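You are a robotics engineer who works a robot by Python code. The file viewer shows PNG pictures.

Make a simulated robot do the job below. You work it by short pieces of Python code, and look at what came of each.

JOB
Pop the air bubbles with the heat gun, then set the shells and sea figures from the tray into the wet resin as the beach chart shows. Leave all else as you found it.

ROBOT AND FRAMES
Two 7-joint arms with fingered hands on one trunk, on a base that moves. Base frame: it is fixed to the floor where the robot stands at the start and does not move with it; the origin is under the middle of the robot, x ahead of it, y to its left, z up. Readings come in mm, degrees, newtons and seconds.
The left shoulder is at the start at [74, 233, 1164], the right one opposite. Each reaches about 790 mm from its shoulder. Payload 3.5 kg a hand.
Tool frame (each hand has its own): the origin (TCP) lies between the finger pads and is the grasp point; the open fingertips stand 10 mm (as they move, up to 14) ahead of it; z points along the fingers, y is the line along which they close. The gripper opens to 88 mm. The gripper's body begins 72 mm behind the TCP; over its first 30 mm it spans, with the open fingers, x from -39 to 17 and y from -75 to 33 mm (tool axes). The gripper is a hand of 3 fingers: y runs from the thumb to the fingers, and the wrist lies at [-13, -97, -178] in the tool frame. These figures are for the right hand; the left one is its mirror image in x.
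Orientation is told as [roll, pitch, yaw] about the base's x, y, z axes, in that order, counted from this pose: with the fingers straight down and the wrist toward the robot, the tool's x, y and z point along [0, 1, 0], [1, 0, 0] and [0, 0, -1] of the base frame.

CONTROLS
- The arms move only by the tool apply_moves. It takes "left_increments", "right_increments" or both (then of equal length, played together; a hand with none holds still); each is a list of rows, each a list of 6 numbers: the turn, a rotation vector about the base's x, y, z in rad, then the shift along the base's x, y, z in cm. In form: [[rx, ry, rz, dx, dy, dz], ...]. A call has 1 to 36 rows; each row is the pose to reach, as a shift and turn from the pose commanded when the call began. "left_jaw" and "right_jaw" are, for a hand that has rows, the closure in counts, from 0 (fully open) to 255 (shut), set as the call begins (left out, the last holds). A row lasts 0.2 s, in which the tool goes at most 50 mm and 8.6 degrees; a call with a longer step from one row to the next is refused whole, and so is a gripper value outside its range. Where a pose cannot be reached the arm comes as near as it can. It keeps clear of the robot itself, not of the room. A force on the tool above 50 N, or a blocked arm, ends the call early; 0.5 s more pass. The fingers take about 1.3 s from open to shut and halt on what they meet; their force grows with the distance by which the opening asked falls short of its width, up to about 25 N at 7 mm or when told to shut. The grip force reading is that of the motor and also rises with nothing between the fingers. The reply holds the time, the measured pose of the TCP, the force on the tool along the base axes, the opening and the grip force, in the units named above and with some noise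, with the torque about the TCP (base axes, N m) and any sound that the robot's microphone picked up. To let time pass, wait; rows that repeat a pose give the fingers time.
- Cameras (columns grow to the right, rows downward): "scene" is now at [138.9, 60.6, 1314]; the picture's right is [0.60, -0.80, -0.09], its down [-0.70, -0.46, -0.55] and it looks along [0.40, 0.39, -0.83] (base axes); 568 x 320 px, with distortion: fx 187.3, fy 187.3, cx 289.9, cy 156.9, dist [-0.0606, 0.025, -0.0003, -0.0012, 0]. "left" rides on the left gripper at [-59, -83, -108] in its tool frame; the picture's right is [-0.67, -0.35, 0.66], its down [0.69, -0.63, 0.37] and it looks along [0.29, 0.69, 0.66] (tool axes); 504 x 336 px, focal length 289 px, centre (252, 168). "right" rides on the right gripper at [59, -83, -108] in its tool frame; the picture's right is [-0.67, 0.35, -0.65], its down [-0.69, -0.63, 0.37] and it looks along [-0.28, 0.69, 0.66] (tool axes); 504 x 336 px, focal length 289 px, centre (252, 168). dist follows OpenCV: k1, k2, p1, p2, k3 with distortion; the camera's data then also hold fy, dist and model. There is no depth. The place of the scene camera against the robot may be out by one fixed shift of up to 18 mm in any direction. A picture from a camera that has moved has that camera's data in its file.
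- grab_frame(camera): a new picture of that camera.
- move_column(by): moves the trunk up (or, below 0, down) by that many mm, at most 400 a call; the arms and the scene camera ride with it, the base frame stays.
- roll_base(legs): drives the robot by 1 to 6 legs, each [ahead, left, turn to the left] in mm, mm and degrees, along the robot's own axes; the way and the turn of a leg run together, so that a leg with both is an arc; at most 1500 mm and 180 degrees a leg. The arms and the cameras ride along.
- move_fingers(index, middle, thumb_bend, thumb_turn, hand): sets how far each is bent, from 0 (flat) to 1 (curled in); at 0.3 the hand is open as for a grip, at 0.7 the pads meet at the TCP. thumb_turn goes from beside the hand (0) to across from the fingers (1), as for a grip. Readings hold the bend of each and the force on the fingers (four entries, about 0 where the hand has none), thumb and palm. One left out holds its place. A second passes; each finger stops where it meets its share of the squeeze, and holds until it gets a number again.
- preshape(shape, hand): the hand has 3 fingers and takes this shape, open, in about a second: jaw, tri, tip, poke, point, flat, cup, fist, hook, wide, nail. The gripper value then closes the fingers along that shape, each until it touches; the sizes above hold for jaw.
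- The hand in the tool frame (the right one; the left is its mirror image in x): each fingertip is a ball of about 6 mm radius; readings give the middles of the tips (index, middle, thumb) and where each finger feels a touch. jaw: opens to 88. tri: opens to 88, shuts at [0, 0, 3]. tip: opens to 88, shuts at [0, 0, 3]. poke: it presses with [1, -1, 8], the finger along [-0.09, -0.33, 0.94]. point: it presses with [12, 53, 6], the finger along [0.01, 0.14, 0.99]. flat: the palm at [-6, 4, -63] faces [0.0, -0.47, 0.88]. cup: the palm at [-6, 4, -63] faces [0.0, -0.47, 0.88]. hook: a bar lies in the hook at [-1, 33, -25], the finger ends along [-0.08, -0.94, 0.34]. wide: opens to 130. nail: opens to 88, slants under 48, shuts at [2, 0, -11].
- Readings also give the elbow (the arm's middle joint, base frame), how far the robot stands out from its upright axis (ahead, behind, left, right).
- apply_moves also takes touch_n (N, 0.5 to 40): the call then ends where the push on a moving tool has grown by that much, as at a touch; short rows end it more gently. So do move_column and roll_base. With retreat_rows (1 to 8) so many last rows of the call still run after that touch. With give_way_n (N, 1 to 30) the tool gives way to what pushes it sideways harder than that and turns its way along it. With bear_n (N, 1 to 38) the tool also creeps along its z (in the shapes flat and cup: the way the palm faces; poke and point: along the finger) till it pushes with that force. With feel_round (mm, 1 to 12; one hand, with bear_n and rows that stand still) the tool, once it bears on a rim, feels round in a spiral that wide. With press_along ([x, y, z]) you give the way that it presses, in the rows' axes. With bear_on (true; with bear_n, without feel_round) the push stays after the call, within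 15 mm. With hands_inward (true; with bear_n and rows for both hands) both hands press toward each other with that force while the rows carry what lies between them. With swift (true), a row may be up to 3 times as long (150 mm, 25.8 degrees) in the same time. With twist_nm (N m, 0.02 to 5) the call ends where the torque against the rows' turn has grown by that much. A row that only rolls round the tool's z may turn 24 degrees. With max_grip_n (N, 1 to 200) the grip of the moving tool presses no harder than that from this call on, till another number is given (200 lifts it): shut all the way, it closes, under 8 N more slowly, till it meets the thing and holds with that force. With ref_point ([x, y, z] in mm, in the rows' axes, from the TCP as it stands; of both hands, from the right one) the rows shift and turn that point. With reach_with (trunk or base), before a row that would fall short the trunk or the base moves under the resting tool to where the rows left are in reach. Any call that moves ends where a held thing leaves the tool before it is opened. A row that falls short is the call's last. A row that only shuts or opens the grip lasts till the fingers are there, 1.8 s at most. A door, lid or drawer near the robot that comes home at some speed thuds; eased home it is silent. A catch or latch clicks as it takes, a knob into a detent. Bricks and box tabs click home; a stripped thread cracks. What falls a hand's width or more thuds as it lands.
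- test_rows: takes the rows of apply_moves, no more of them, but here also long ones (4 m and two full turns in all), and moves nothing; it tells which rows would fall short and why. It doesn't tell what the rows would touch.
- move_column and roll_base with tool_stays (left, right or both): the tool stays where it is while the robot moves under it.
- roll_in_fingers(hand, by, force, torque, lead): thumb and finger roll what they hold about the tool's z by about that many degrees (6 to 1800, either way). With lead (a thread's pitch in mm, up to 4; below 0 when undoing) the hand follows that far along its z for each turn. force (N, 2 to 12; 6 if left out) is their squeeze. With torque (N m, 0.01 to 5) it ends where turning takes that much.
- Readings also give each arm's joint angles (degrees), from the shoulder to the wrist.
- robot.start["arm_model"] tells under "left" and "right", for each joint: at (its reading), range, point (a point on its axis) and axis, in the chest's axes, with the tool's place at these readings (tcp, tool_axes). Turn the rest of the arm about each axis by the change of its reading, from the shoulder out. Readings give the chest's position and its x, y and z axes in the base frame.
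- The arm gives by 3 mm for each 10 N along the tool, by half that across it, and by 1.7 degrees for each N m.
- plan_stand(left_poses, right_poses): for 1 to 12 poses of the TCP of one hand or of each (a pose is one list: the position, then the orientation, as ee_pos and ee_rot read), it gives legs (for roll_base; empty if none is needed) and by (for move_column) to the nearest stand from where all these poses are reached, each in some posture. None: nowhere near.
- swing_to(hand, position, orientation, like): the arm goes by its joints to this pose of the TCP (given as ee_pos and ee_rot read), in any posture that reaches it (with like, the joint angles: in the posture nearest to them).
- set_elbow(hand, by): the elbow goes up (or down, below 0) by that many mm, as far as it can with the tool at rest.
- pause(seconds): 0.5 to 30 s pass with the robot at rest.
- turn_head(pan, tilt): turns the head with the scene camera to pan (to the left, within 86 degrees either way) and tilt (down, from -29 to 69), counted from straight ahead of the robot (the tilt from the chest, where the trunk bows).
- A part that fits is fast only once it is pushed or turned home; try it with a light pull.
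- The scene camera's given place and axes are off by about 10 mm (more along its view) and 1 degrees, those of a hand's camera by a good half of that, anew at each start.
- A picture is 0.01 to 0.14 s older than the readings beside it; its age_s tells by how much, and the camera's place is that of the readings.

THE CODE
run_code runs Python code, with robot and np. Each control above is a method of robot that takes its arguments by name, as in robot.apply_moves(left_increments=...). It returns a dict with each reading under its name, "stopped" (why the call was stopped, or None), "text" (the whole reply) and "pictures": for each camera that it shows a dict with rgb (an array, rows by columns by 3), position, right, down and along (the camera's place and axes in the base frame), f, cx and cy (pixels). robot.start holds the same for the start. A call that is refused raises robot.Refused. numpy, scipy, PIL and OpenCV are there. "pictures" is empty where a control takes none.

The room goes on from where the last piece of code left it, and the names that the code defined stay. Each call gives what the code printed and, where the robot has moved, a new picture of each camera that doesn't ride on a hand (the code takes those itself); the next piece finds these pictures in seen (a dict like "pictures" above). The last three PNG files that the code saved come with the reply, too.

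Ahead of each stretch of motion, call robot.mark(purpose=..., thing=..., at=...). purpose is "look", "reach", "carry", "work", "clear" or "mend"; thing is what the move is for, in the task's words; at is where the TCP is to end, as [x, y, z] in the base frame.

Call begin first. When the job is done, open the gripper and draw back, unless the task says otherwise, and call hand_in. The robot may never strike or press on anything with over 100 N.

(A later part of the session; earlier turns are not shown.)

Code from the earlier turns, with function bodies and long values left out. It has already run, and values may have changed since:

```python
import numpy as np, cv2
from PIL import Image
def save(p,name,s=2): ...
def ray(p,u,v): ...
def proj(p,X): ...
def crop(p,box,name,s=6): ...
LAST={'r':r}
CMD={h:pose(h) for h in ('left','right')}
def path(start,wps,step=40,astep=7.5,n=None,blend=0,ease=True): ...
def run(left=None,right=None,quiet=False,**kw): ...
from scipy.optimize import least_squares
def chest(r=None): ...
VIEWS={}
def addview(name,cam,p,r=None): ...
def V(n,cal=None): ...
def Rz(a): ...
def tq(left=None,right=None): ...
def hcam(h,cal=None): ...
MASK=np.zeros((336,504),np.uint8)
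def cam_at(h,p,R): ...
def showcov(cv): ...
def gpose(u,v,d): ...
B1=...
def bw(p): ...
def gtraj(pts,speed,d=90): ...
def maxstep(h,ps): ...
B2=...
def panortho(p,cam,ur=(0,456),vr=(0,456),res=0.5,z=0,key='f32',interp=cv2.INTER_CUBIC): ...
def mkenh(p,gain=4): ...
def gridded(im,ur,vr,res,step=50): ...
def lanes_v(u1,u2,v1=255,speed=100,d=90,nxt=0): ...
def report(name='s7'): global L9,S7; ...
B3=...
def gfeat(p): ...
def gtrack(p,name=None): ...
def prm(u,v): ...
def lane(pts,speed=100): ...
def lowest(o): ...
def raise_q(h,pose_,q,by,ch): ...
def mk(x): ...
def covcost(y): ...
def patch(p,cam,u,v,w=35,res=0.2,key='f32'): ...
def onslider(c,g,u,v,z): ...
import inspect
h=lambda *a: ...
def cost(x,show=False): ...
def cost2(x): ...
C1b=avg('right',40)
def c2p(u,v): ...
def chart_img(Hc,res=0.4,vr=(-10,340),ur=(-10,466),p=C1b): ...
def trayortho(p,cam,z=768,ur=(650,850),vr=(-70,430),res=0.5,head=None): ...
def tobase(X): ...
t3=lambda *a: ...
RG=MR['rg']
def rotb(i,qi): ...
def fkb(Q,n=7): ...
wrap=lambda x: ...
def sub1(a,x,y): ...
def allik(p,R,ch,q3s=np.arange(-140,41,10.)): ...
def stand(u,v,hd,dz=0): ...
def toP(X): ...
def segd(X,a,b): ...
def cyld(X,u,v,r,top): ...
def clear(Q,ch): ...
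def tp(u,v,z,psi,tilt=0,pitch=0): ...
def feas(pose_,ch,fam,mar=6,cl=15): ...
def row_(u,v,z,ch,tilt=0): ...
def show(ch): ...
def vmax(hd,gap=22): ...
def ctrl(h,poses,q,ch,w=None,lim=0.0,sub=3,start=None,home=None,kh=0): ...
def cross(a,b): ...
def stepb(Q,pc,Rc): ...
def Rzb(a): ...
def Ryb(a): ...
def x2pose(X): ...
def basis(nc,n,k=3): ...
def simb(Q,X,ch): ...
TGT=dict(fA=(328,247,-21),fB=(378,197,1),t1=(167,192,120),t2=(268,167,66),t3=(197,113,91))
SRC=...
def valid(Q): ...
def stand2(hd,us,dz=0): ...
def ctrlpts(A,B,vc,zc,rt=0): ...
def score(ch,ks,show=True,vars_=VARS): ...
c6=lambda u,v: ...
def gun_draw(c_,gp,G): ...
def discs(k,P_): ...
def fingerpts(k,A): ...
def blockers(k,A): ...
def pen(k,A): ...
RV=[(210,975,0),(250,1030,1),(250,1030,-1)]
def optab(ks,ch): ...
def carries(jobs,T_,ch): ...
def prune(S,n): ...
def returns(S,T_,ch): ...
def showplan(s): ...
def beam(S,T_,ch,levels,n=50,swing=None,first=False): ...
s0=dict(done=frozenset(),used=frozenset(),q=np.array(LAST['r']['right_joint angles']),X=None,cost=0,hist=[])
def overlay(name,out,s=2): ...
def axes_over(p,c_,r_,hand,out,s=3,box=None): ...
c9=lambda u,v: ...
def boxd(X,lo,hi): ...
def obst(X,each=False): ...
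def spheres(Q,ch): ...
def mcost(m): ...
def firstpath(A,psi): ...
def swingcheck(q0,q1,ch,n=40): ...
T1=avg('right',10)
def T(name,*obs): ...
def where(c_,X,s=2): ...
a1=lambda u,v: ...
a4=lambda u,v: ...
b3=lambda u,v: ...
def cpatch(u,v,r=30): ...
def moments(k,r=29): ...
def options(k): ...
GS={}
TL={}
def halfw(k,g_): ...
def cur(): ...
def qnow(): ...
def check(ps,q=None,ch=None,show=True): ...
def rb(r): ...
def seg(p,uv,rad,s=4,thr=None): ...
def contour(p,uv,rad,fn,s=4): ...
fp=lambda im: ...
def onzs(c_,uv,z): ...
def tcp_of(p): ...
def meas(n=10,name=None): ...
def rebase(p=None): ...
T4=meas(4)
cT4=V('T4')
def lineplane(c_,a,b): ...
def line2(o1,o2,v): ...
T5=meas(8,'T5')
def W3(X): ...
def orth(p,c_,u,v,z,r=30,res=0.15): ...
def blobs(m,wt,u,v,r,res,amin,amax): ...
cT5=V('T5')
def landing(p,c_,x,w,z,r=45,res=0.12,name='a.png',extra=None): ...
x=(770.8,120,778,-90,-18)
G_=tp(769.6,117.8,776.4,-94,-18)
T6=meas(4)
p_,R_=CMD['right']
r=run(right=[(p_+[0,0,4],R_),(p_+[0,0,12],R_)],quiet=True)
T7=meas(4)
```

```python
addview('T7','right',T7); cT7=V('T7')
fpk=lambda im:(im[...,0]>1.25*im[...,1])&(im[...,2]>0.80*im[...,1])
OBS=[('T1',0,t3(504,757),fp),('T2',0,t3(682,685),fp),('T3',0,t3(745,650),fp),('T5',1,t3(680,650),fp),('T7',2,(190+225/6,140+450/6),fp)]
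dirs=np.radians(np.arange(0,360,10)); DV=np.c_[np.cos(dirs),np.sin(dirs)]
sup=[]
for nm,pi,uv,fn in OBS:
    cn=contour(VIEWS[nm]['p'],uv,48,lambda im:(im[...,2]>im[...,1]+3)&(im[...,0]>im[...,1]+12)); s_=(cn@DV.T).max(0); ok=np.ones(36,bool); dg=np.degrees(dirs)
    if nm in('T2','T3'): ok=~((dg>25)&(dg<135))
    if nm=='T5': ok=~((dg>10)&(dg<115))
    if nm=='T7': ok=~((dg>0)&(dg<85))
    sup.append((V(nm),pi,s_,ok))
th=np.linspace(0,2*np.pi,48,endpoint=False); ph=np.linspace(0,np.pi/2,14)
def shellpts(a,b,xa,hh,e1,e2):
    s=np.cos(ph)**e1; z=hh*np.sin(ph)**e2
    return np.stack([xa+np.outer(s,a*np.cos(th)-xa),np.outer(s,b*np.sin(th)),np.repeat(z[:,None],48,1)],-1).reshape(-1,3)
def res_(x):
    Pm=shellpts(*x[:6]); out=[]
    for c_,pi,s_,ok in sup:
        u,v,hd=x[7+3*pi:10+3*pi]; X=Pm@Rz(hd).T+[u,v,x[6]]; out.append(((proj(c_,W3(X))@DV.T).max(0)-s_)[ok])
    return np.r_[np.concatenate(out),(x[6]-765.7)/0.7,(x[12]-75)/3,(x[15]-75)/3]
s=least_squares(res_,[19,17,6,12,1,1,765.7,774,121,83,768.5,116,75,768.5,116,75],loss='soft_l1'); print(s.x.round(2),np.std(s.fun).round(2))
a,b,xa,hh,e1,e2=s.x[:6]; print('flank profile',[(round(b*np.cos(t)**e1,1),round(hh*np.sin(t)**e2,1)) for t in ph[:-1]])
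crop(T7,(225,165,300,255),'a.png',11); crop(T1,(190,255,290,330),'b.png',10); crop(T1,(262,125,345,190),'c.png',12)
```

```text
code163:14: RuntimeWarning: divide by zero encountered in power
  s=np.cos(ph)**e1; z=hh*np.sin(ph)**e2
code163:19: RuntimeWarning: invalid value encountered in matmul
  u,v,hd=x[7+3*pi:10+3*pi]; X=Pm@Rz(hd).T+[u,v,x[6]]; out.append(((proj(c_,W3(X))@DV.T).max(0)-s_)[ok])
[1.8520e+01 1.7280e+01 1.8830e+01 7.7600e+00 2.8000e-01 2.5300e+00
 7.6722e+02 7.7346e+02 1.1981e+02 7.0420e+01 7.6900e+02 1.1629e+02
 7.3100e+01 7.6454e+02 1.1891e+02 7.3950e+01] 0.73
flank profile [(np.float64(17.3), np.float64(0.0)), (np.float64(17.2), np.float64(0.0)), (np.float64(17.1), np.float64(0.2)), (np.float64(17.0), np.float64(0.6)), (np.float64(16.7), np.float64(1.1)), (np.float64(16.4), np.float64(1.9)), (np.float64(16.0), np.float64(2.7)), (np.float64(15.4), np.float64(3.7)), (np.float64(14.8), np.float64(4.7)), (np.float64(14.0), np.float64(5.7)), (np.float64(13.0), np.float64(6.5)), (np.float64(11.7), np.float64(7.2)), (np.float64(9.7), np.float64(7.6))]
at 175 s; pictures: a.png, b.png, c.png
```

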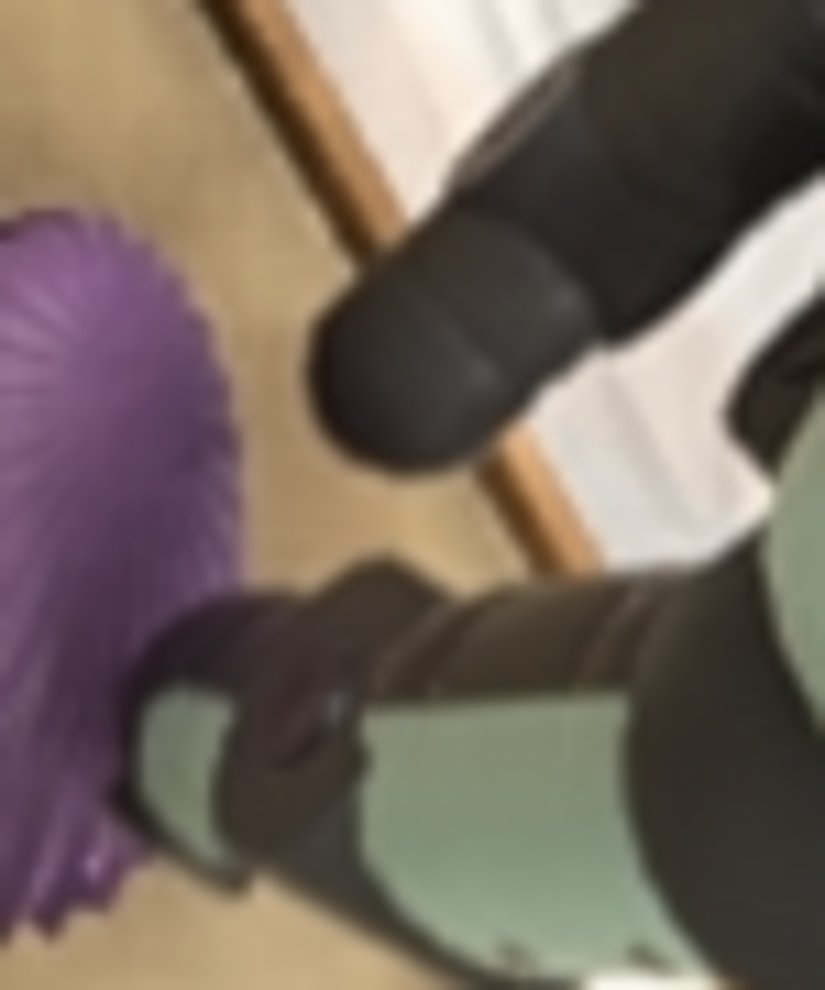

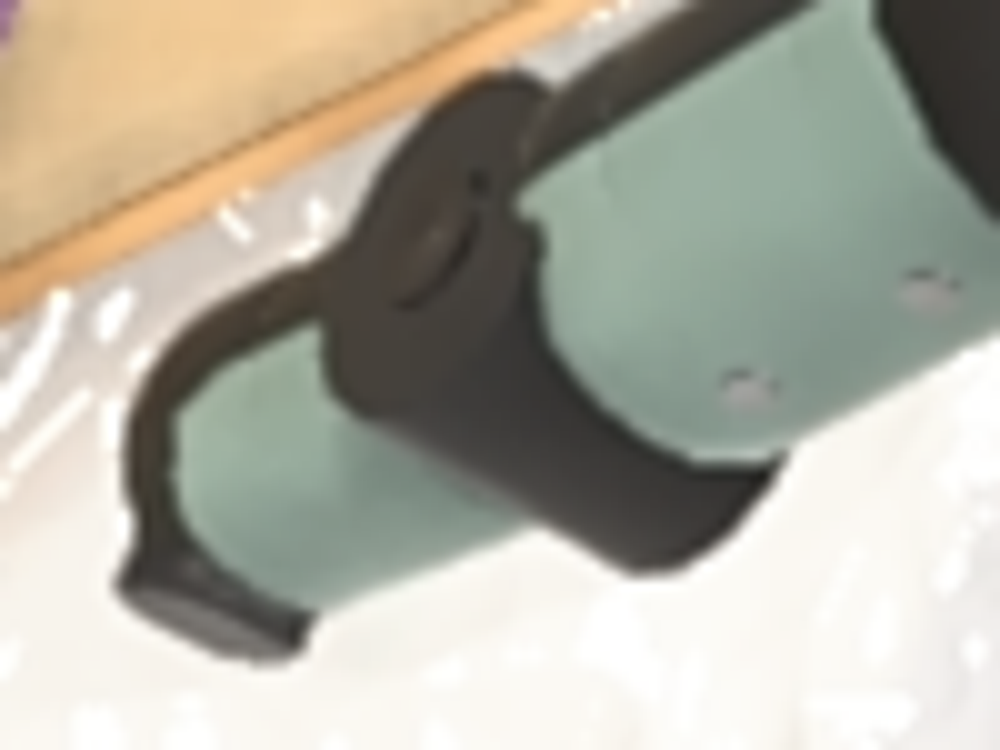

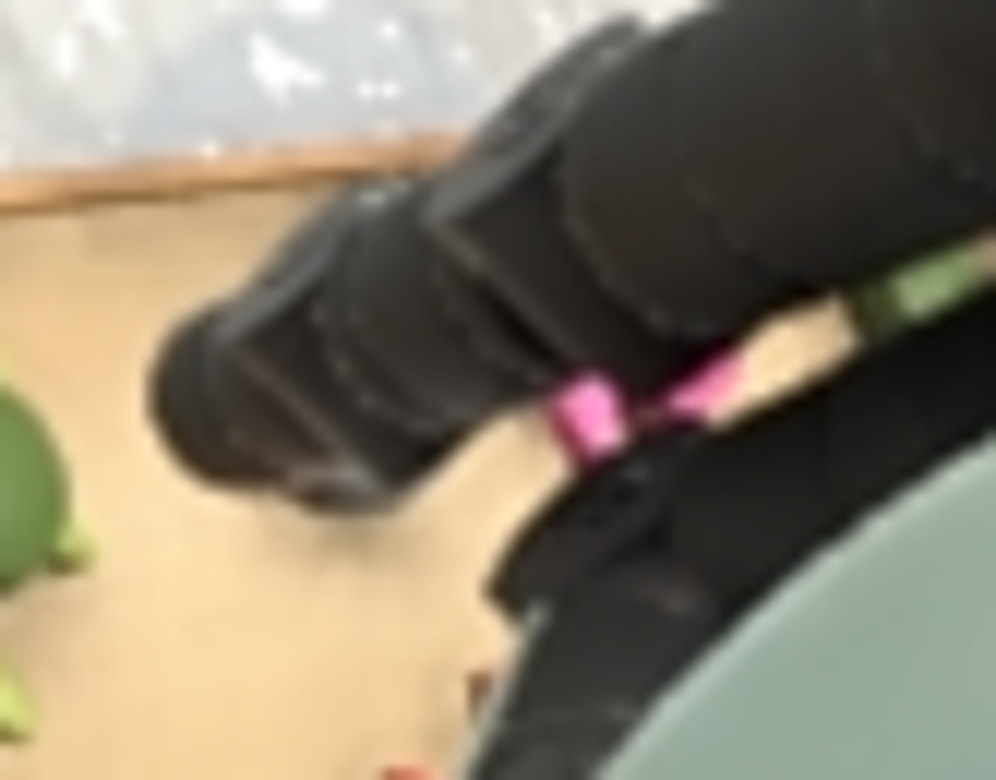

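```python
robot.mark(purpose='mend',thing='purple shell (slipped; grip anew with the nails)',at=tp(767.5,118,772,0)[0].round().tolist())
CMD['right']=(CMD['right'][0],tp(0,0,0,-94,-18)[1])
r=run(right=[tp(769.5,119,798,-94,-18)],quiet=True)
r=robot.preshape(shape='nail',hand='right'); LAST['r']=r; rb(r)
r=run(right=[CMD['right']],right_jaw=132,max_grip_n=200,quiet=True); rb(r)
T8=meas(8,'T8'); print(toP(T8['tcp'][0]).round(1)); save(T8,'T8.png',3)
```

```text
t 176.9 None at [769.2 119.7 796.9 -94.1] rot [-18.0, -0.2, -83.4] F [-1.0, 0.2, 0.3] w 79.3 g 0.1 ff [0.0, 0.1, 0.0, 0.0, 0.0, 0.1] 
  tips [-0.2, 45.0, 2.6] [0.0, -47.3, 2.5] q [  75.   62.  -90.   71.  109. -115.  155.]
t 178.5 None at [769.2 119.7 796.9 -94.1] rot [-18.0, -0.2, -83.4] F [1.1, 0.1, 0.9] w 42.0 g 0.1 ff [0.0, 0.0, 0.0, 0.1, 0.0, 0.0] 
  tips [0.9, 27.1, -11.0] [1.1, -27.1, -11.5] q [  75.   62.  -90.   71.  109. -115.  155.]
[767.9 118.1 796.2]
at 178 s; pictures: scene, T8.png
```

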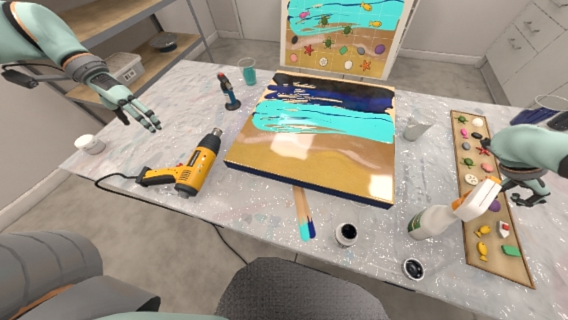

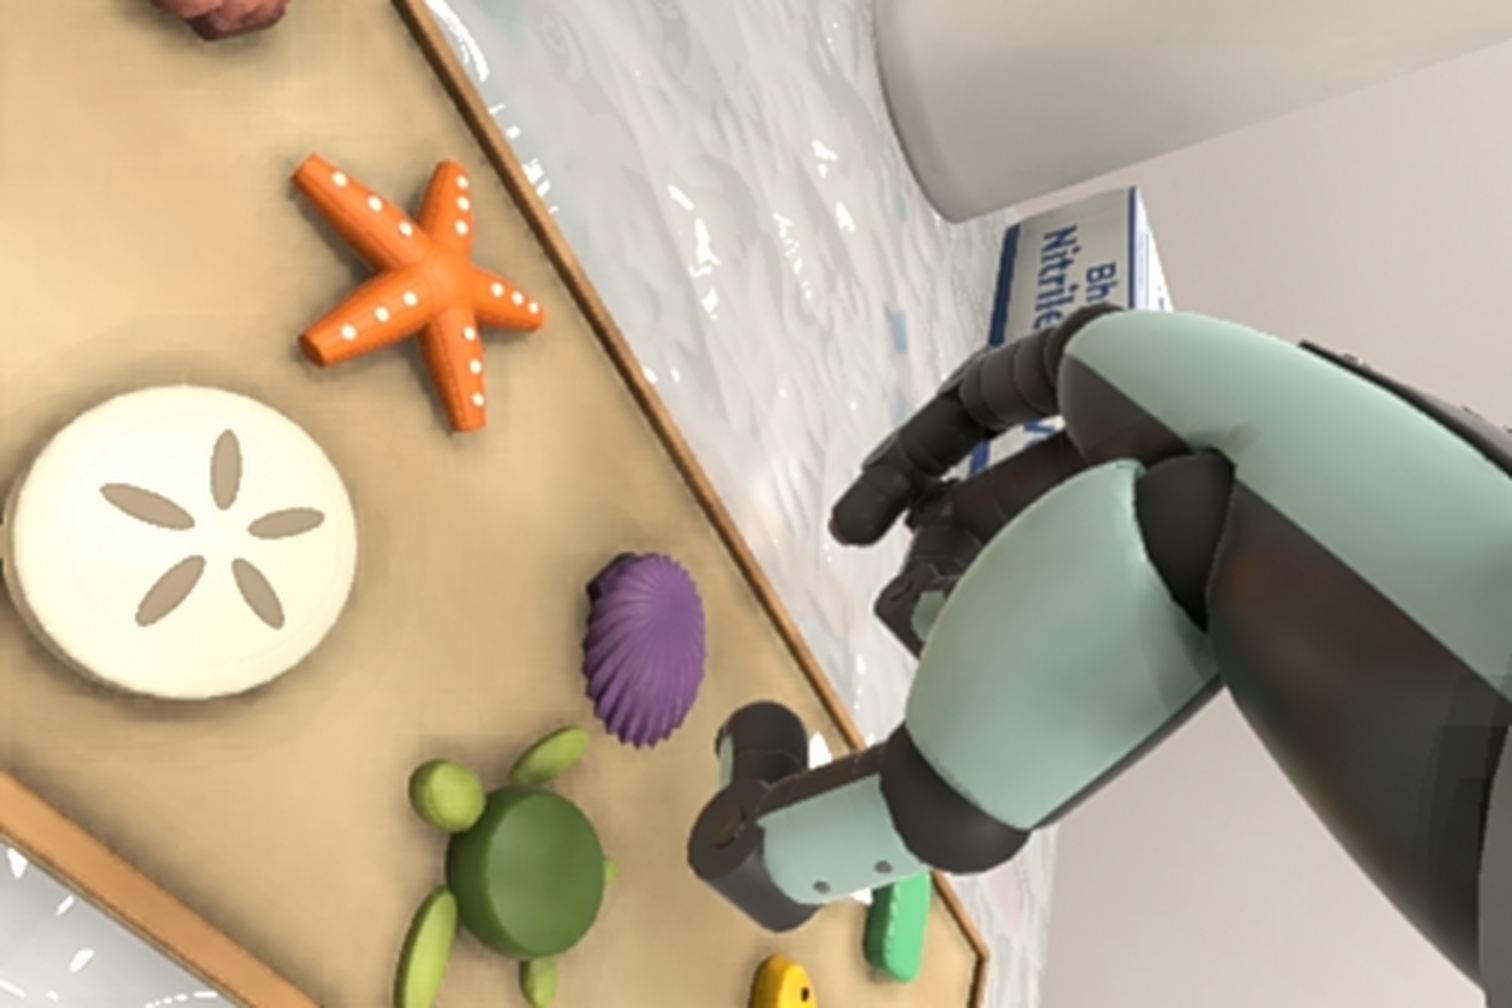

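```python
hc=hcam('right')
def onx(u,v,x): o,d=ray(hc,u,v); return (o+d*(x-o[0])/d[0]).round(1)
im=cv2.resize(T8['rgb'][150:320,215:340],None,fx=7,fy=7,interpolation=cv2.INTER_CUBIC); im=np.clip(255*(im/255.)**0.6,0,255).astype(np.uint8)
def dot(X,col,r=4): x=(proj(hc,X)[0]+.5-[215,150])*7; cv2.circle(im,(int(x[0]),int(x[1])),r,col,-1 if r<6 else 1)
for t in (r['right_fingertips'][0],r['right_fingertips'][2]): dot(t,(255,0,0)); d=np.linalg.norm(np.array(t)-hc['position']); dot(t,(255,0,0),int(7*289*6/d))
for y in range(-60,41,10):
    for z in range(-40,1,10): dot([1,y,z],(0,0,255),2)
Image.fromarray(im).save('a.png')
for x in (8,10): print(onx(*t3(735,820),x))
print([onx(*t3(u,v),1) for u,v in ((690,850),(720,890),(780,930),(715,745),(760,702))])
cT8=V('T8'); x=(767,118,771,-94,-18)
landing(T8,cT8,x,42,767,r=55,name='b.png');
```

```text
[  8.  -45.8 -23.8]
[ 10.  -47.5 -27. ]
[array([  1. , -43.2,  -4.6]), array([  1. , -50. , -15.7]), array([  1. , -55.8, -30.1]), array([  1. , -23.7,   2.1]), array([  1. , -17. ,  -5.4])]
at 178 s; pictures: a.png, b.png
```

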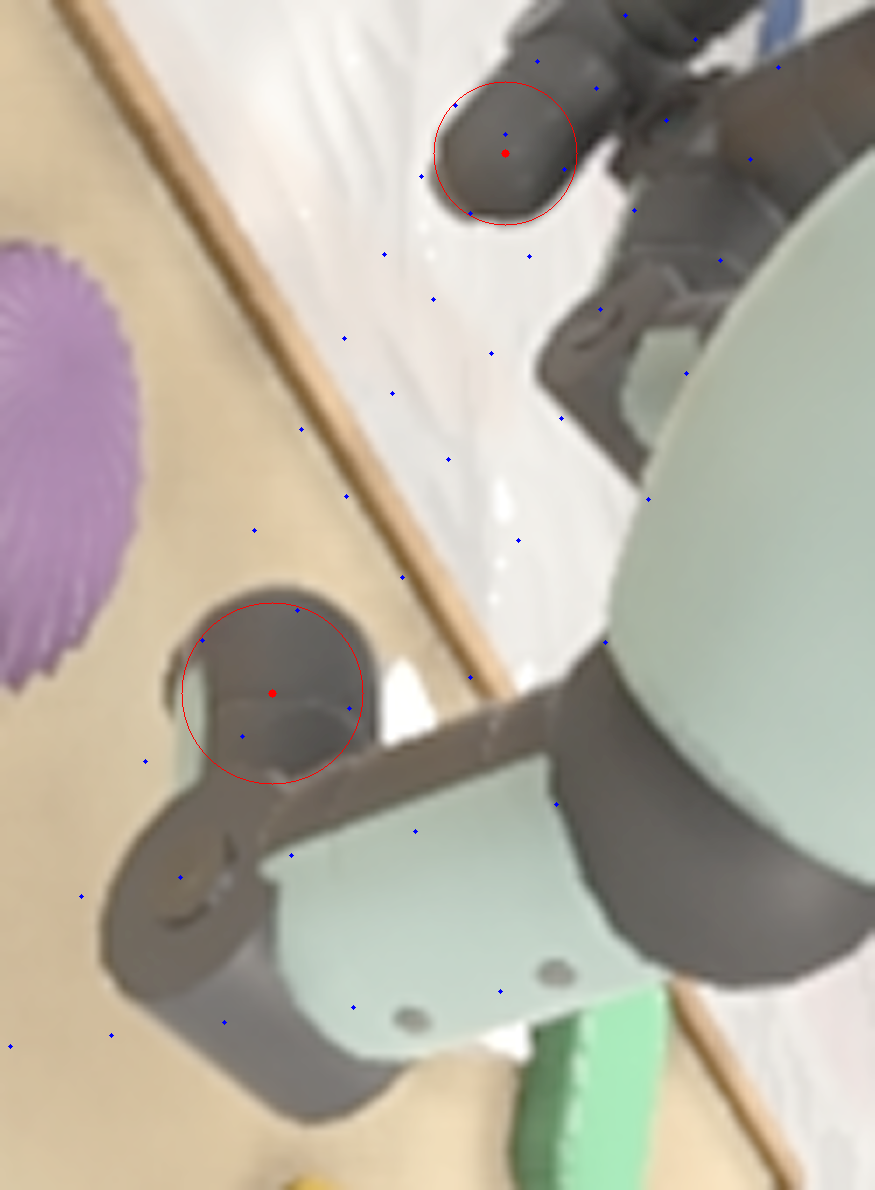

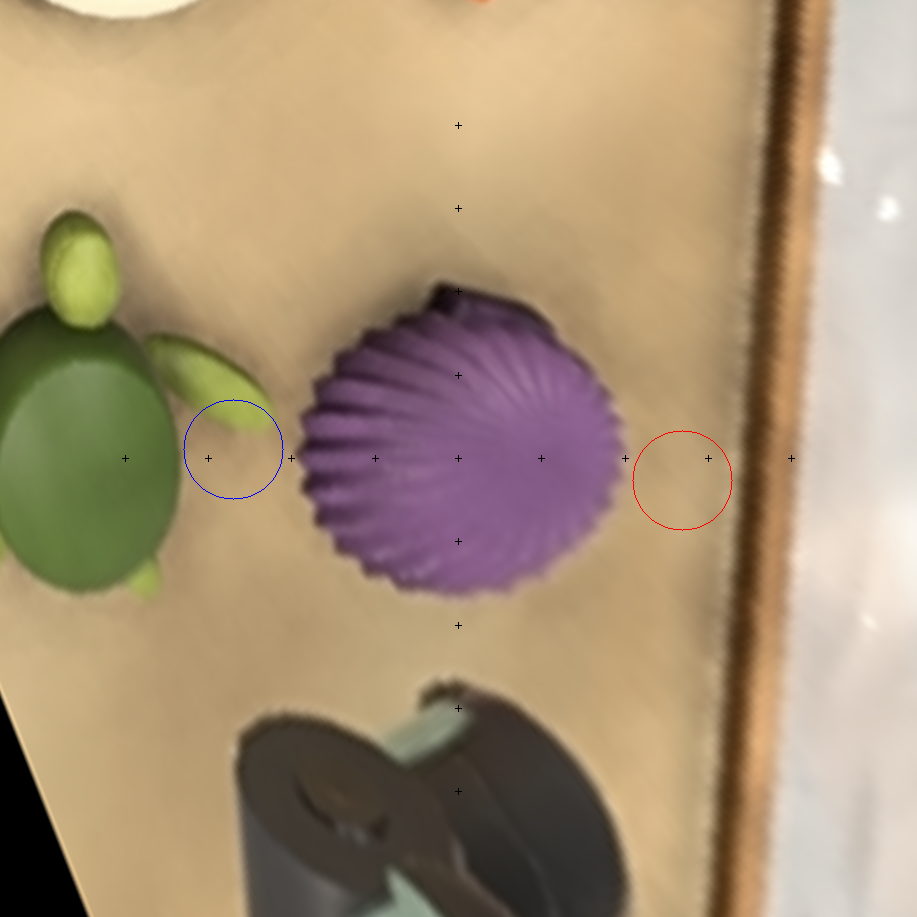

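```python
for nm,p_ in (('B1',B1),('B2',B2),('B3',B3)): addview(nm,'right',p_)
addview('C1','right',C1b)
PV=['A1','A2','A3','A4','B1','B2','B3','C1']
MK=cv2.dilate((MASK>0).astype(np.uint8),np.ones((9,9)))
ORT={}
for nm in PV:
    p_=VIEWS[nm]['p']; o_=panortho(p_,'right',(0,456),(0,456),0.5)
    ok=panortho(dict(p_,f32=(1-MK).astype(np.float32)),'right',(0,456),(0,456),0.5,interp=cv2.INTER_LINEAR)>0.99
    ORT[nm]=(o_,ok)
Image.fromarray(np.vstack([np.hstack([cv2.resize(np.clip(ORT[n][0]*ORT[n][1][...,None],0,255).astype(np.uint8),(380,380)) for n in PV[i:i+4]]) for i in (0,4)])).save('a.png')
print([ (n,toP(V(n)['position']).round()) for n in PV])
```

```text
[('A1', array([ 359.,  145., 1171.])), ('A2', array([ 229.,  142., 1160.])), ('A3', array([ 197.,    3., 1104.])), ('A4', array([ 196.,  109., 1173.])), ('B1', array([ 298.,  -12., 1076.])), ('B2', array([ 298.,  -10., 1076.])), ('B3', array([ 535.,   60., 1146.])), ('C1', array([ 319.,    8., 1255.]))]
at 178 s; pictures: a.png
```

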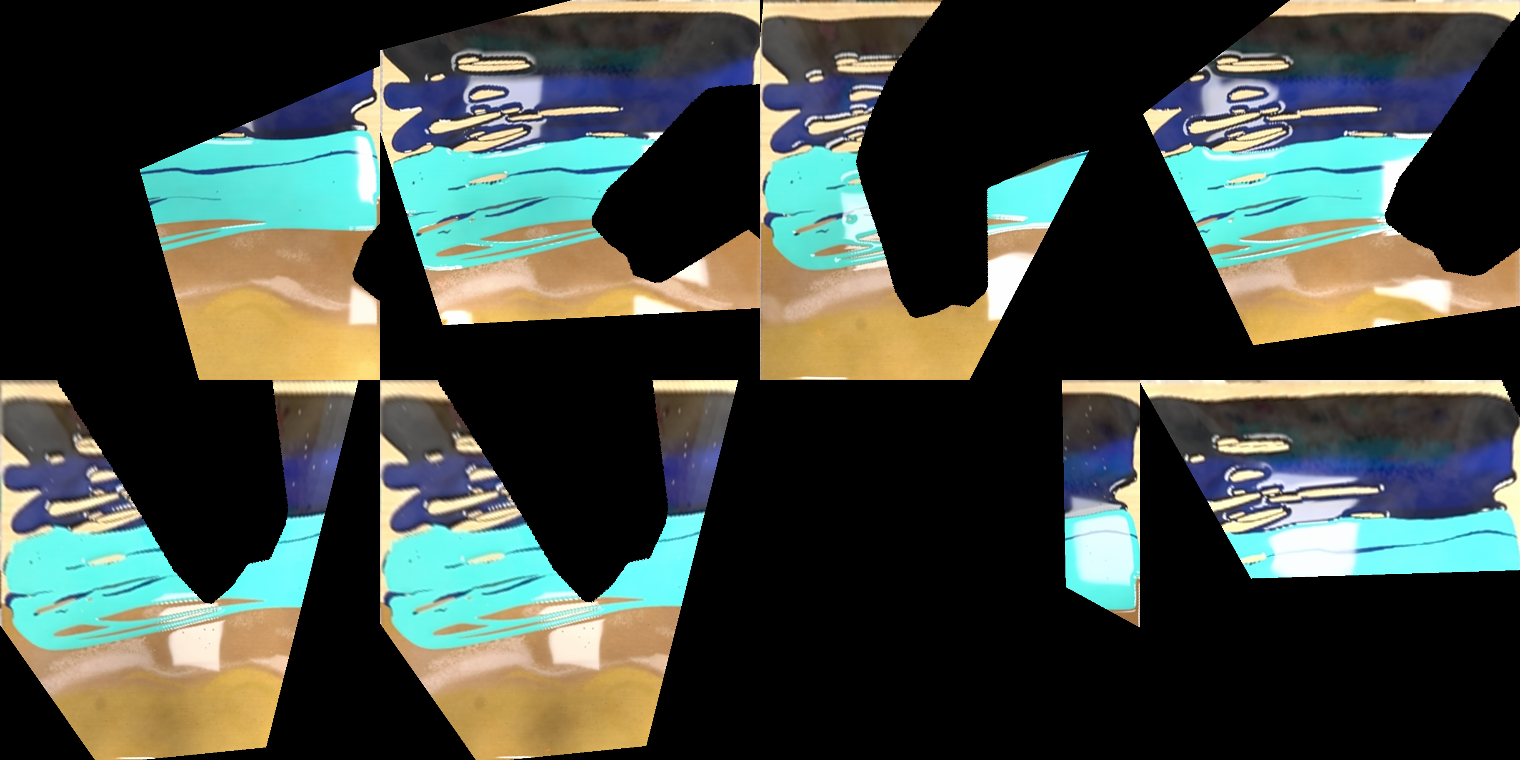

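```python
SRC.update(purple=(765.3,119,73),dollar=(724.6,190.5,37),ostar=(776.4,194.6,27.4),ta=(719.3,121.2,85.4),tb=(729.9,259.3,274),scallop=(783,251.5,268))
NEAR=['f1','f2','glass','ta','purple','dollar','ostar']
GS.update(purple=[0,180]); TL.update(purple=[0,-15,-25]); SHELLSYM=180
_blk=blockers
def blockers(k,A):
    if k=='purple': return frozenset(['ta'])
    if k=='ta': return frozenset()
    if k=='glass': return frozenset(['f1','f2']) if _blk(k,A) is not None else None
    if k=='scallop': return frozenset(['tb'])
    if k=='white': return frozenset(['tc'])
    if k in('tb','tc'): return frozenset()
    return _blk(k,A)
def options(k):
    u,v,h_=SRC[k]; out=[]
    tg={'f':['fA','fB'],'t':['t1','t2','t3']}.get(k[0],[k]) if len(k)==2 else [k]
    if k in('f1','f2','pfish','ta','tb','tc'): gs=[0,180]; sym=360
    elif k=='boat': gs=[0,180,90]; sym=360
    elif k in('grey','black'): gs=[0,180]; sym=180
    elif k=='glass': gs=[0,90,180,270]; sym=180
    elif k in('ostar','rstar'): gs=[36*i for i in range(10)]; sym=72
    elif k=='dollar': gs=range(0,360,24); sym=72
    else: gs=[0,180]; sym=180
    gs=GS.get(k,gs); tl=TL.get(k,[0])
    for t in tg:
        for g_ in gs:
            a=wrap(h_+g_); d0=wrap(TGT[t][2]-h_)
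            for d in sorted({d0+sym*i for i in range(-6,7) if abs(d0+sym*i)<=(215 if sym>=180 else 80)}):
                for ti in tl: out.append((t,(u,v,775,a,ti),(TGT[t][0],TGT[t][1],881,a+d,ti)))
    return out
_src=inspect.getsource(carries).replace("+pen(*key)","+pen(*key)+(12 if KIND[key[0]]=='shell' and abs(wrap(SRC[key[0]][2]+B[3]-key[1][3]-TGT[t][2]))>90 else 0)"); exec(_src)
chA=chest(); TA=optab(NEAR,chA); print([(a[0],round(a[1][3]),a[1][4],set(b['bl'])) for a,b in TA.items()])
def hop(A):
    x0=np.r_[toP(CMD['right'][0]),-94,-18]; A=np.array(A,float); m=(x0+A)/2; m[0]=max(x0[0],A[0])+20; m[1]=max(m[1],150); m[2]=825; m[3]=x0[3]+min(50,0.5*(A[3]-x0[3])); m[4]=-8; pre=A.copy(); pre[2]=815
    return path(CMD['right'],[tp(*m),tp(*pre),tp(*A)],step=30,blend=15)
jobs=[]
for key,e in TA.items():
    if e['bl'] or key[1][3]<-120: continue
    ps=hop(key[1]); Q=check(ps,show=False); mar=np.minimum(Q-RG[:,0],RG[:,1]-Q).min(); cl=clear(Q,chA).min(); print(key[0],round(key[1][3]),len(ps),round(mar),round(cl),Q[-1].round())
    if mar>4 and cl>35: jobs.append((s0,key,Q[-1],len(ps),'hop'))
S_=prune(carries(jobs,TA,chA),60); print(len(S_))
SA=beam(S_,TA,chA,6,n=70)
for s in SA[:3]: showplan(s)
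```

```text
[('f1', 85, 0, set()), ('f2', 42, 0, set()), ('glass', 3, 0, {'f2', 'f1'}), ('glass', -177, 0, {'f2', 'f1'}), ('ta', 85, 0, set()), ('purple', 73, 0, {'ta'}), ('purple', 73, -15, {'ta'}), ('purple', 73, -25, {'ta'}), ('purple', -107, 0, {'ta'}), ('purple', -107, -15, {'ta'}), ('purple', -107, -25, {'ta'}), ('dollar', 37, 0, set()), ('dollar', 61, 0, set()), ('dollar', -59, 0, {'ostar'}), ('dollar', -35, 0, set()), ('dollar', -11, 0, set()), ('dollar', 13, 0, set()), ('ostar', 27, 0, set()), ('ostar', -117, 0, set()), ('ostar', -81, 0, set()), ('ostar', -45, 0, set()), ('ostar', -9, 0, set())]
f1 85 27 7 40 [ 48.  92. -80.  96. 157. -53. -91.]
f2 42 21 18 40 [ 48.  94. -82. 101. 146. -20. -64.]
ta 85 27 9 40 [ 55.  68. -67.  59. 155. -79. -79.]
dollar 37 20 20 42 [ 55.  70. -68.  66. 132. -41. -41.]
dollar 61 23 17 42 [ 57.  61. -62.  47. 147. -69. -65.]
dollar -35 11 20 25 [ 64.  70. -83.  87.  58. -62. 110.]
dollar -11 14 20 45 [ 62.  74. -82.  86.  57. -39.  77.]
dollar 13 17 20 41 [ 64.  75. -86.  79.  92. -22.  16.]
ostar 27 19 20 45 [ 53.  70. -65.  60. 133. -41. -38.]
ostar -117 6 6 37 [  75.   44.  -89.   35.  105. -105.  162.]
ostar -81 6 19 61 [ 70.  60. -85.  67.  81. -88. 143.]
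ostar -45 10 20 59 [ 64.  70. -82.  79.  62. -62. 110.]
ostar -9 14 20 48 [ 62.  75. -83.  77.  69. -29.  56.]
15
0 242 55 45
1 790 70 63
2 847 68 90
3 617 45 117
4 325 20 151
5 91 5 191
cost 191
   ostar ostar psi -9 10 tilt 0 hop | cv 0 c 14 cl 57 mar 17 [ 62  75 -83  77  69 -29  56] [ 88  50 -90 130  67 -94 128]
   ta t2 psi 85 66 tilt 0 {'rv': 2, 'dpsi': np.float64(75.4), 'c': 19, 'cl': 96, 'mar': 11} | cv 0 c 18 cl 57 mar 8 [ 51  67 -59  59 151 -82 -76] [ 89  34 -82  81 100 -48  12]
   f1 fB psi 85 1 tilt 0 {'rv': 0, 'dpsi': np.float64(19.00000000000003), 'c': 21, 'cl': 55, 'mar': 7} | cv 2 c 21 cl 57 mar 9 [ 36  90 -63  96 151 -57 -85] [ 90  42 -87  95  71 -77 107]
   f2 fA psi 42 -21 tilt 0 {'rv': 0, 'dpsi': np.float64(41.0), 'c': 14, 'cl': 80, 'mar': 23} | cv 0 c 17 cl 57 mar 25 [ 42  94 -74 101 141 -21 -59] [ 97  23 -92  68  83 -86 121]
   purple purple psi -107 24 tilt -15 {'rv': 0, 'dpsi': np.float64(-86.4), 'c': 15, 'cl': 59, 'mar': 12} | cv 0 c 19 cl 56 mar 12 [  82   55 -110   61  121 -103  158] [ 89  53 -91 120  64 -84  96]
   glass glass psi 3 45 tilt 0 {'rv': 0, 'dpsi': np.float64(-21.0), 'c': 21, 'cl': 65, 'mar': 27} | cv 0 c 26 cl 57 mar 31 [ 50 102 -93 114   3 -18 106] [ 96  38 -93 106  67 -55  77]
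   dollar dollar psi 37 36 tilt 0 {'rv': 0, 'dpsi': np.float64(-8.0), 'c': 15, 'cl': 78, 'mar': 24} | cv 0 c 17 cl 57 mar 25 [ 60  71 -78  66 140 -37 -46] [106  20 -99 105  67 -66 108]
cost 191
   ostar ostar psi -9 10 tilt 0 hop | cv 0 c 14 cl 57 mar 17 [ 62  75 -83  77  69 -29  56] [ 88  50 -90 130  67 -94 128]
   ta t2 psi 85 66 tilt 0 {'rv': 2, 'dpsi': np.float64(75.4), 'c': 19, 'cl': 96, 'mar': 11} | cv 0 c 18 cl 57 mar 8 [ 51  67 -59  59 151 -82 -76] [ 89  34 -82  81 100 -48  12]
   f1 fB psi 85 1 tilt 0 {'rv': 0, 'dpsi': np.float64(19.00000000000003), 'c': 21, 'cl': 55, 'mar': 7} | cv 2 c 21 cl 57 mar 9 [ 36  90 -63  96 151 -57 -85] [ 90  42 -87  95  71 -77 107]
   f2 fA psi 42 -21 tilt 0 {'rv': 0, 'dpsi': np.float64(41.0), 'c': 14, 'cl': 80, 'mar': 23} | cv 0 c 17 cl 57 mar 25 [ 42  94 -74 101 141 -21 -59] [ 97  23 -92  68  83 -86 121]
   purple purple psi -107 24 tilt -15 {'rv': 0, 'dpsi': np.float64(-86.4), 'c': 15, 'cl': 59, 'mar': 12} | cv 0 c 19 cl 56 mar 12 [  82   55 -110   61  121 -103  158] [ 89  53 -91 120  64 -84  96]
   glass glass psi 3 45 tilt 0 {'rv': 0, 'dpsi': np.float64(-21.0), 'c': 21, 'cl': 65, 'mar': 27} | cv 0 c 26 cl 57 mar 31 [ 50 102 -93 114   3 -18 106] [ 96  38 -93 106  67 -55  77]
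   dollar dollar psi 13 84 tilt 0 {'rv': 0, 'dpsi': np.float64(-32.0), 'c': 15, 'cl': 64, 'mar': 39} | cv 0 c 17 cl 57 mar 39 [ 71  75 -97  79  95 -17  15] [ 97  27 -91  96  94 -40  19]
cost 191
   ostar ostar psi -9 10 tilt 0 hop | cv 0 c 14 cl 57 mar 17 [ 62  75 -83  77  69 -29  56] [ 88  50 -90 130  67 -94 128]
   ta t2 psi 85 66 tilt 0 {'rv': 2, 'dpsi': np.float64(75.4), 'c': 19, 'cl': 96, 'mar': 11} | cv 0 c 18 cl 57 mar 8 [ 51  67 -59  59 151 -82 -76] [ 89  34 -82  81 100 -48  12]
   f1 fB psi 85 1 tilt 0 {'rv': 0, 'dpsi': np.float64(19.00000000000003), 'c': 21, 'cl': 55, 'mar': 7} | cv 2 c 21 cl 57 mar 9 [ 36  90 -63  96 151 -57 -85] [ 90  42 -87  95  71 -77 107]
   f2 fA psi 42 -21 tilt 0 {'rv': 0, 'dpsi': np.float64(41.0), 'c': 14, 'cl': 80, 'mar': 23} | cv 0 c 17 cl 57 mar 25 [ 42  94 -74 101 141 -21 -59] [ 97  23 -92  68  83 -86 121]
   purple purple psi -107 24 tilt -15 {'rv': 0, 'dpsi': np.float64(-86.4), 'c': 15, 'cl': 59, 'mar': 12} | cv 0 c 19 cl 56 mar 12 [  82   55 -110   61  121 -103  158] [ 89  53 -91 120  64 -84  96]
   glass glass psi 3 45 tilt 0 {'rv': 0, 'dpsi': np.float64(-21.0), 'c': 21, 'cl': 65, 'mar': 27} | cv 0 c 26 cl 57 mar 31 [ 50 102 -93 114   3 -18 106] [ 96  38 -93 106  67 -55  77]
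   dollar dollar psi 37 108 tilt 0 {'rv': 0, 'dpsi': np.float64(-8.0), 'c': 15, 'cl': 78, 'mar': 24} | cv 0 c 17 cl 57 mar 18 [ 60  71 -78  66 140 -37 -46] [ 92  23 -84  85 123 -54 -24]
at 178 s; pictures: none, as the robot has not moved
```

```python
SEQ=SA[0]
def starTCP(k,psi):
    u,v,h_=SRC[k]; best=None
    for al in (psi,psi+180):
        e=abs((al-h_+36)%72-36)
        if best is None or e<best[0]: best=(e,al)
    al=np.radians(best[1]); return np.array([u,v])-5.6*np.array([np.cos(al),np.sin(al)])
g=starTCP('ostar',-8.6); print(g)
robot.mark(purpose='reach',thing='orange starfish',at=tp(*g,775,0)[0].round().tolist())
r=robot.preshape(shape='tip',hand='right'); LAST['r']=r
ps=path(CMD['right'],[tp(796,155,822,-52,-8),tp(*g,812,-8.6),tp(*g,798,-8.6)],step=30,blend=12); check(ps); print(tq(right=ps))
r=run(right=ps,right_jaw=138,quiet=True); rb(r)
T9=meas(8,'T9'); print(toP(T9['tcp'][0]).round(1)); save(T9,'T9.png',2)
landing(T9,V('T9'),(*g,775,-8.6,0),r['right_width'],770);
```

```text
[781.93703573 193.76260208]
n 13 err 0.0 cl {'bottle': 47} mar 20 q7 dq 15 end [ 64.  78. -84.  79.  73. -31.  54.]
every row is in reach
t 182.6 None at [781.6 190.4 796.9  -8.6] rot [-0.1, 0.0, 2.1] F [-0.1, 0.3, -0.5] w 40.5 g 0.1 ff [0.0, 0.0, 0.0, 0.0, 0.0, 0.0] 
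  tips [0.8, 26.3, 3.1] [0.2, -27.1, 2.3] q [ 64.  80. -84.  81.  72. -31.  55.]
[781.8 190.1 796.4]
at 183 s; pictures: scene, T9.png, a.png
```

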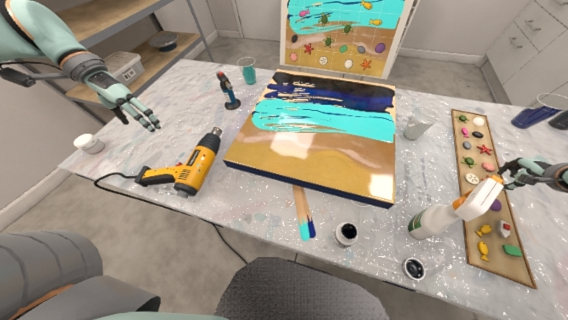

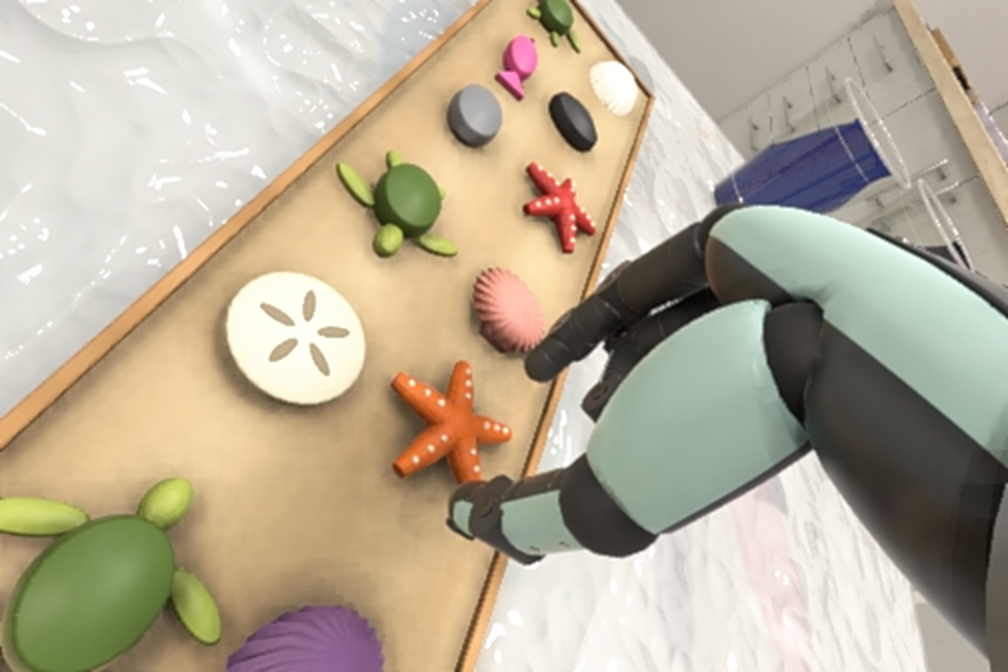

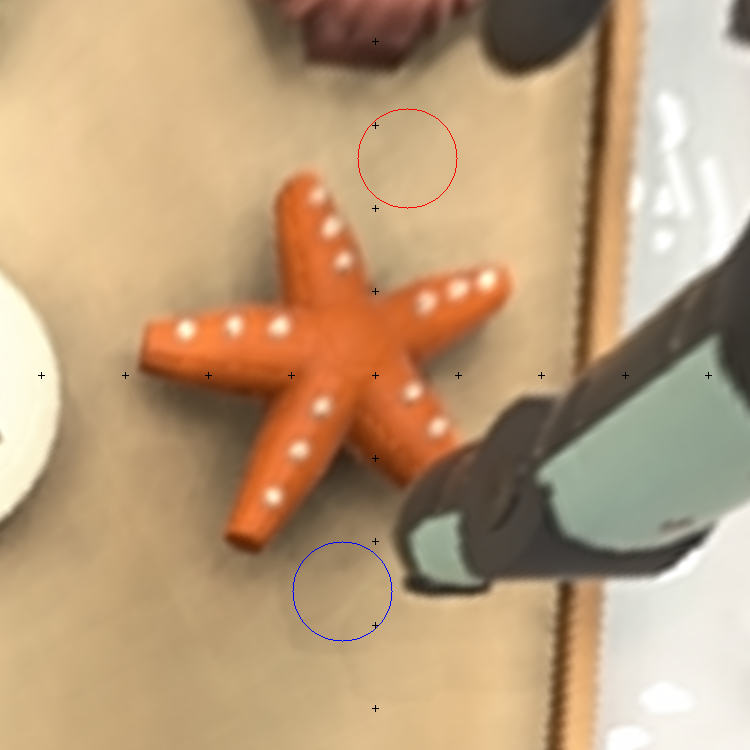

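```python
def grasp(x,T_,force=5,z=774.4,n=4):
    rebase(T_); x=list(x); pre=list(x); pre[2]=786; x[2]=z
    r=run(right=path(CMD['right'],[tp(*pre),tp(*x)],step=5,ease=False),touch_n=1.2,quiet=True); rb(r)
    p_,R_=CMD['right']
    r=run(right=[(p_+[0,0,0.2],R_)]*n,right_jaw=255,max_grip_n=force,quiet=True); rb(r); return r
r=grasp((*g,775,-8.6,0),T9)
T10=meas(4); print(toP(T10['tcp'][0]).round(1)); crop(T10,(190,140,330,300),'a.png',6)
```

```text
t 184.0 None at [782.1 194.9 775.   -8.8] rot [0.0, 0.1, 1.9] F [-0.1, -0.7, 0.4] w 40.5 g 0.1 ff [0.6, 0.0, 0.0, 0.1, 0.1, 0.0] 
  tips [0.8, 26.3, 3.1] [0.2, -27.1, 2.3] q [ 62.  77. -84.  77.  71. -29.  54.]
  >> right_touch: [[1.9, 28.1, 10.4], -, -]
t 185.7 None at [782.3 195.1 775.1  -8.8] rot [-0.1, 0.1, 1.9] F [0.8, 0.4, 2.3] w 19.1 g 4.7 ff [6.1, 0.0, 0.0, 0.1, 4.7, 0.0] 
  tips [-0.6, 13.5, 2.4] [-0.7, -14.7, 2.9] q [ 62.  77. -84.  77.  71. -28.  54.]
  >> right_touch: [[0.2, 12.4, 4.6], -, [-0.2, -12.0, 2.8]]
[781.3 197.1 775.5]
at 186 s; pictures: scene, a.png
```

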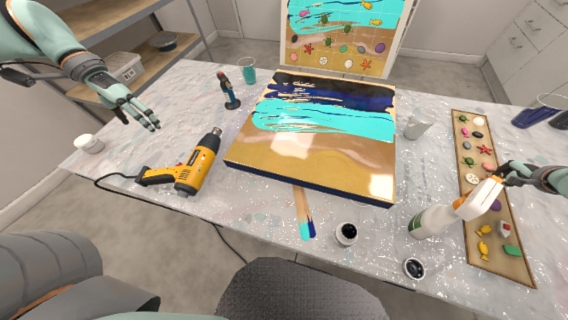

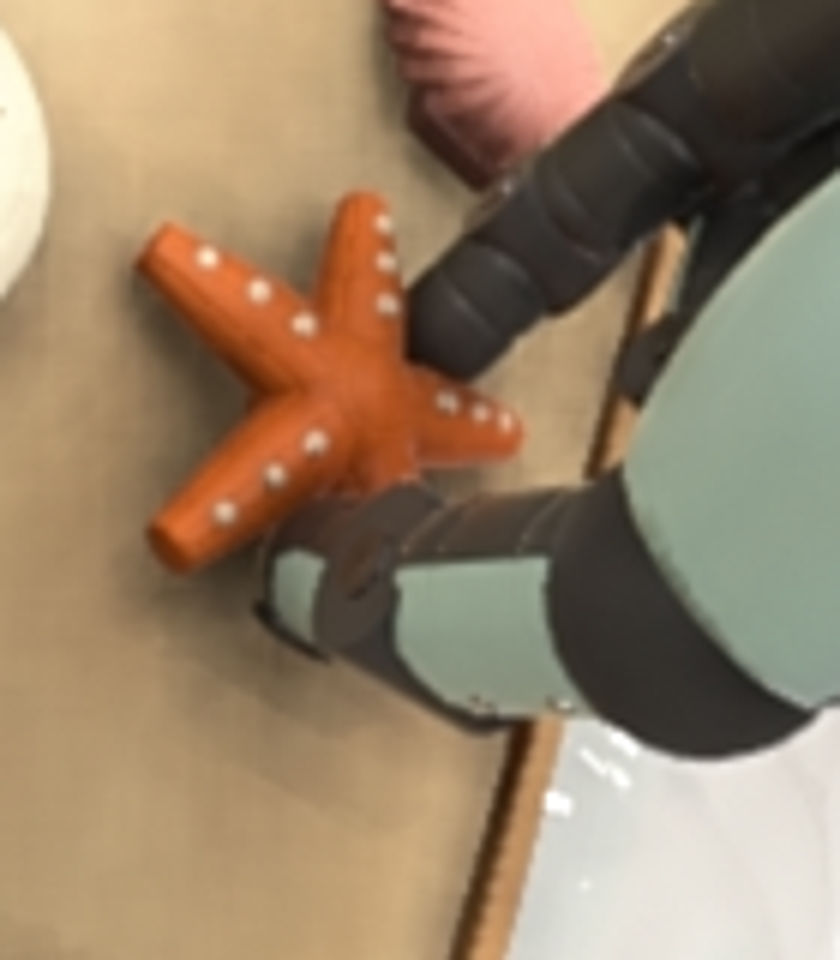

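```python
def cmdx(tilt=0):
    p,R=CMD['right']; y=Rz(-10.7)@R[:,1]; psi=np.degrees(np.arctan2(-y[0]*0+y[1],y[0])); return np.r_[toP(p),psi,tilt]
def spline(X,step=44,astep=7.8,slow0=2,slow1=2):
    """dense X (n,5) -> rows with soft start and end"""
    d=np.maximum(np.linalg.norm(np.diff(X[:,:3],axis=0),axis=1)/step,np.hypot(np.diff(X[:,3]),np.diff(X[:,4]))/astep); s=np.r_[0,np.cumsum(d)]; L=s[-1]
    w0=[[],[.5],[.25,.6],[.15,.4,.7]][slow0]; w1=[[],[.5],[.6,.25],[.7,.4,.15]][slow1]
    m=max(0,int(np.ceil(L-sum(w0)-sum(w1)))); w=np.array(w0+[1]*m+w1); ts=np.cumsum(w)/w.sum()*L
    Y=np.stack([np.interp(ts,s,X[:,j]) for j in range(5)],1); return [tp(*y) for y in Y],Y
BD=basis(8,200)
def carry_rows(A,B,cv,zend):
    X=BD@ctrlpts(np.array([A],float),np.array([B],float),*cv)[0]
    i=np.nonzero(X[:,2]>=zend)[0][-1]; X=X[:i+1].copy(); e=np.array(B,float)-X[-1]; e[2]=zend-X[-1,2]
    X+=np.clip(np.linspace(-3,1,len(X)),0,1)[:,None]**2*e; return spline(X)
A=cmdx(); print(A.round(1))
dpsi=46-27.4; off=Rz(dpsi)[:2,:2]@(g-np.array(SRC['ostar'][:2]))
B=np.r_[np.array(TGT['ostar'][:2])+off,882,A[3]+dpsi,0]; print(B)
ps,Y=carry_rows(A,B,RV[0],908); check(ps); print(tq(right=ps)); print(Y.round())
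robot.mark(purpose='carry',thing='orange starfish',at=tp(*B)[0].round().tolist())
k=int(np.argmin(np.abs(Y[:,0]-490))); print(k)
r=run(right=ps[:k+1],quiet=True); rb(r)
P1=meas(8,'P1'); save(P1,'P1.png',2)
if not r['stopped']:
    r=run(right=ps[k+1:],quiet=True); rb(r)
    P2=meas(8,'P2'); save(P2,'P2.png',2)
```

```text
[781.9 193.8 774.6  -8.6   0. ]
[383.71492342  44.37242979 882.          10.           0.        ]
n 16 err 0.0 cl {} mar 11 q4 dq 9 end [ 92.  53. -88. 133.  72. -93. 126.]
every row is in reach
[[782. 194. 786.  -9.   0.]
 [781. 194. 812.  -8.   0.]
 [777. 196. 855.  -8.   0.]
 [762. 199. 897.  -7.   0.]
 [734. 202. 929.  -5.   0.]
 [696. 203. 951.  -4.   0.]
 [654. 201. 964.  -2.   0.]
 [611. 195. 971.  -0.   0.]
 [569. 183. 974.   2.   0.]
 [529. 165. 973.   4.   0.]
 [491. 143. 970.   5.   0.]
 [457. 116. 965.   7.   0.]
 [426.  86. 957.   8.   0.]
 [398.  58. 939.   9.   0.]
 [386.  47. 918.  10.   0.]
 [384.  44. 908.  10.   0.]]
10
t 189.0 None at [490.6 148.3 972.7   5.4] rot [0.2, 0.0, 16.1] F [0.2, 0.3, 0.4] w 18.4 g 5.0 ff [6.1, 0.0, 0.1, 0.0, 5.3, 0.1] 
  tips [-0.6, 13.5, 2.4] [1.3, -14.8, 1.4] q [ 94.  72. -82. 119.  82. -75.  94.]
  >> right_touch: [[0.5, 10.6, 3.0], -, [-0.1, -10.6, 2.4]]
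t 190.4 None at [384.4  48.3 909.1  10.1] rot [0.4, -0.2, 20.8] F [-0.4, 0.0, 0.2] w 18.4 g 4.9 ff [6.2, 0.0, 0.0, 0.1, 5.4, 0.0] 
  tips [-0.6, 13.5, 2.4] [1.3, -14.8, 1.4] q [ 92.  54. -88. 133.  71. -92. 126.]
  >> right_touch: [[0.3, 10.8, 2.8], -, [0.2, -11.2, 2.1]]
at 190 s; pictures: scene, P1.png, P2.png
```

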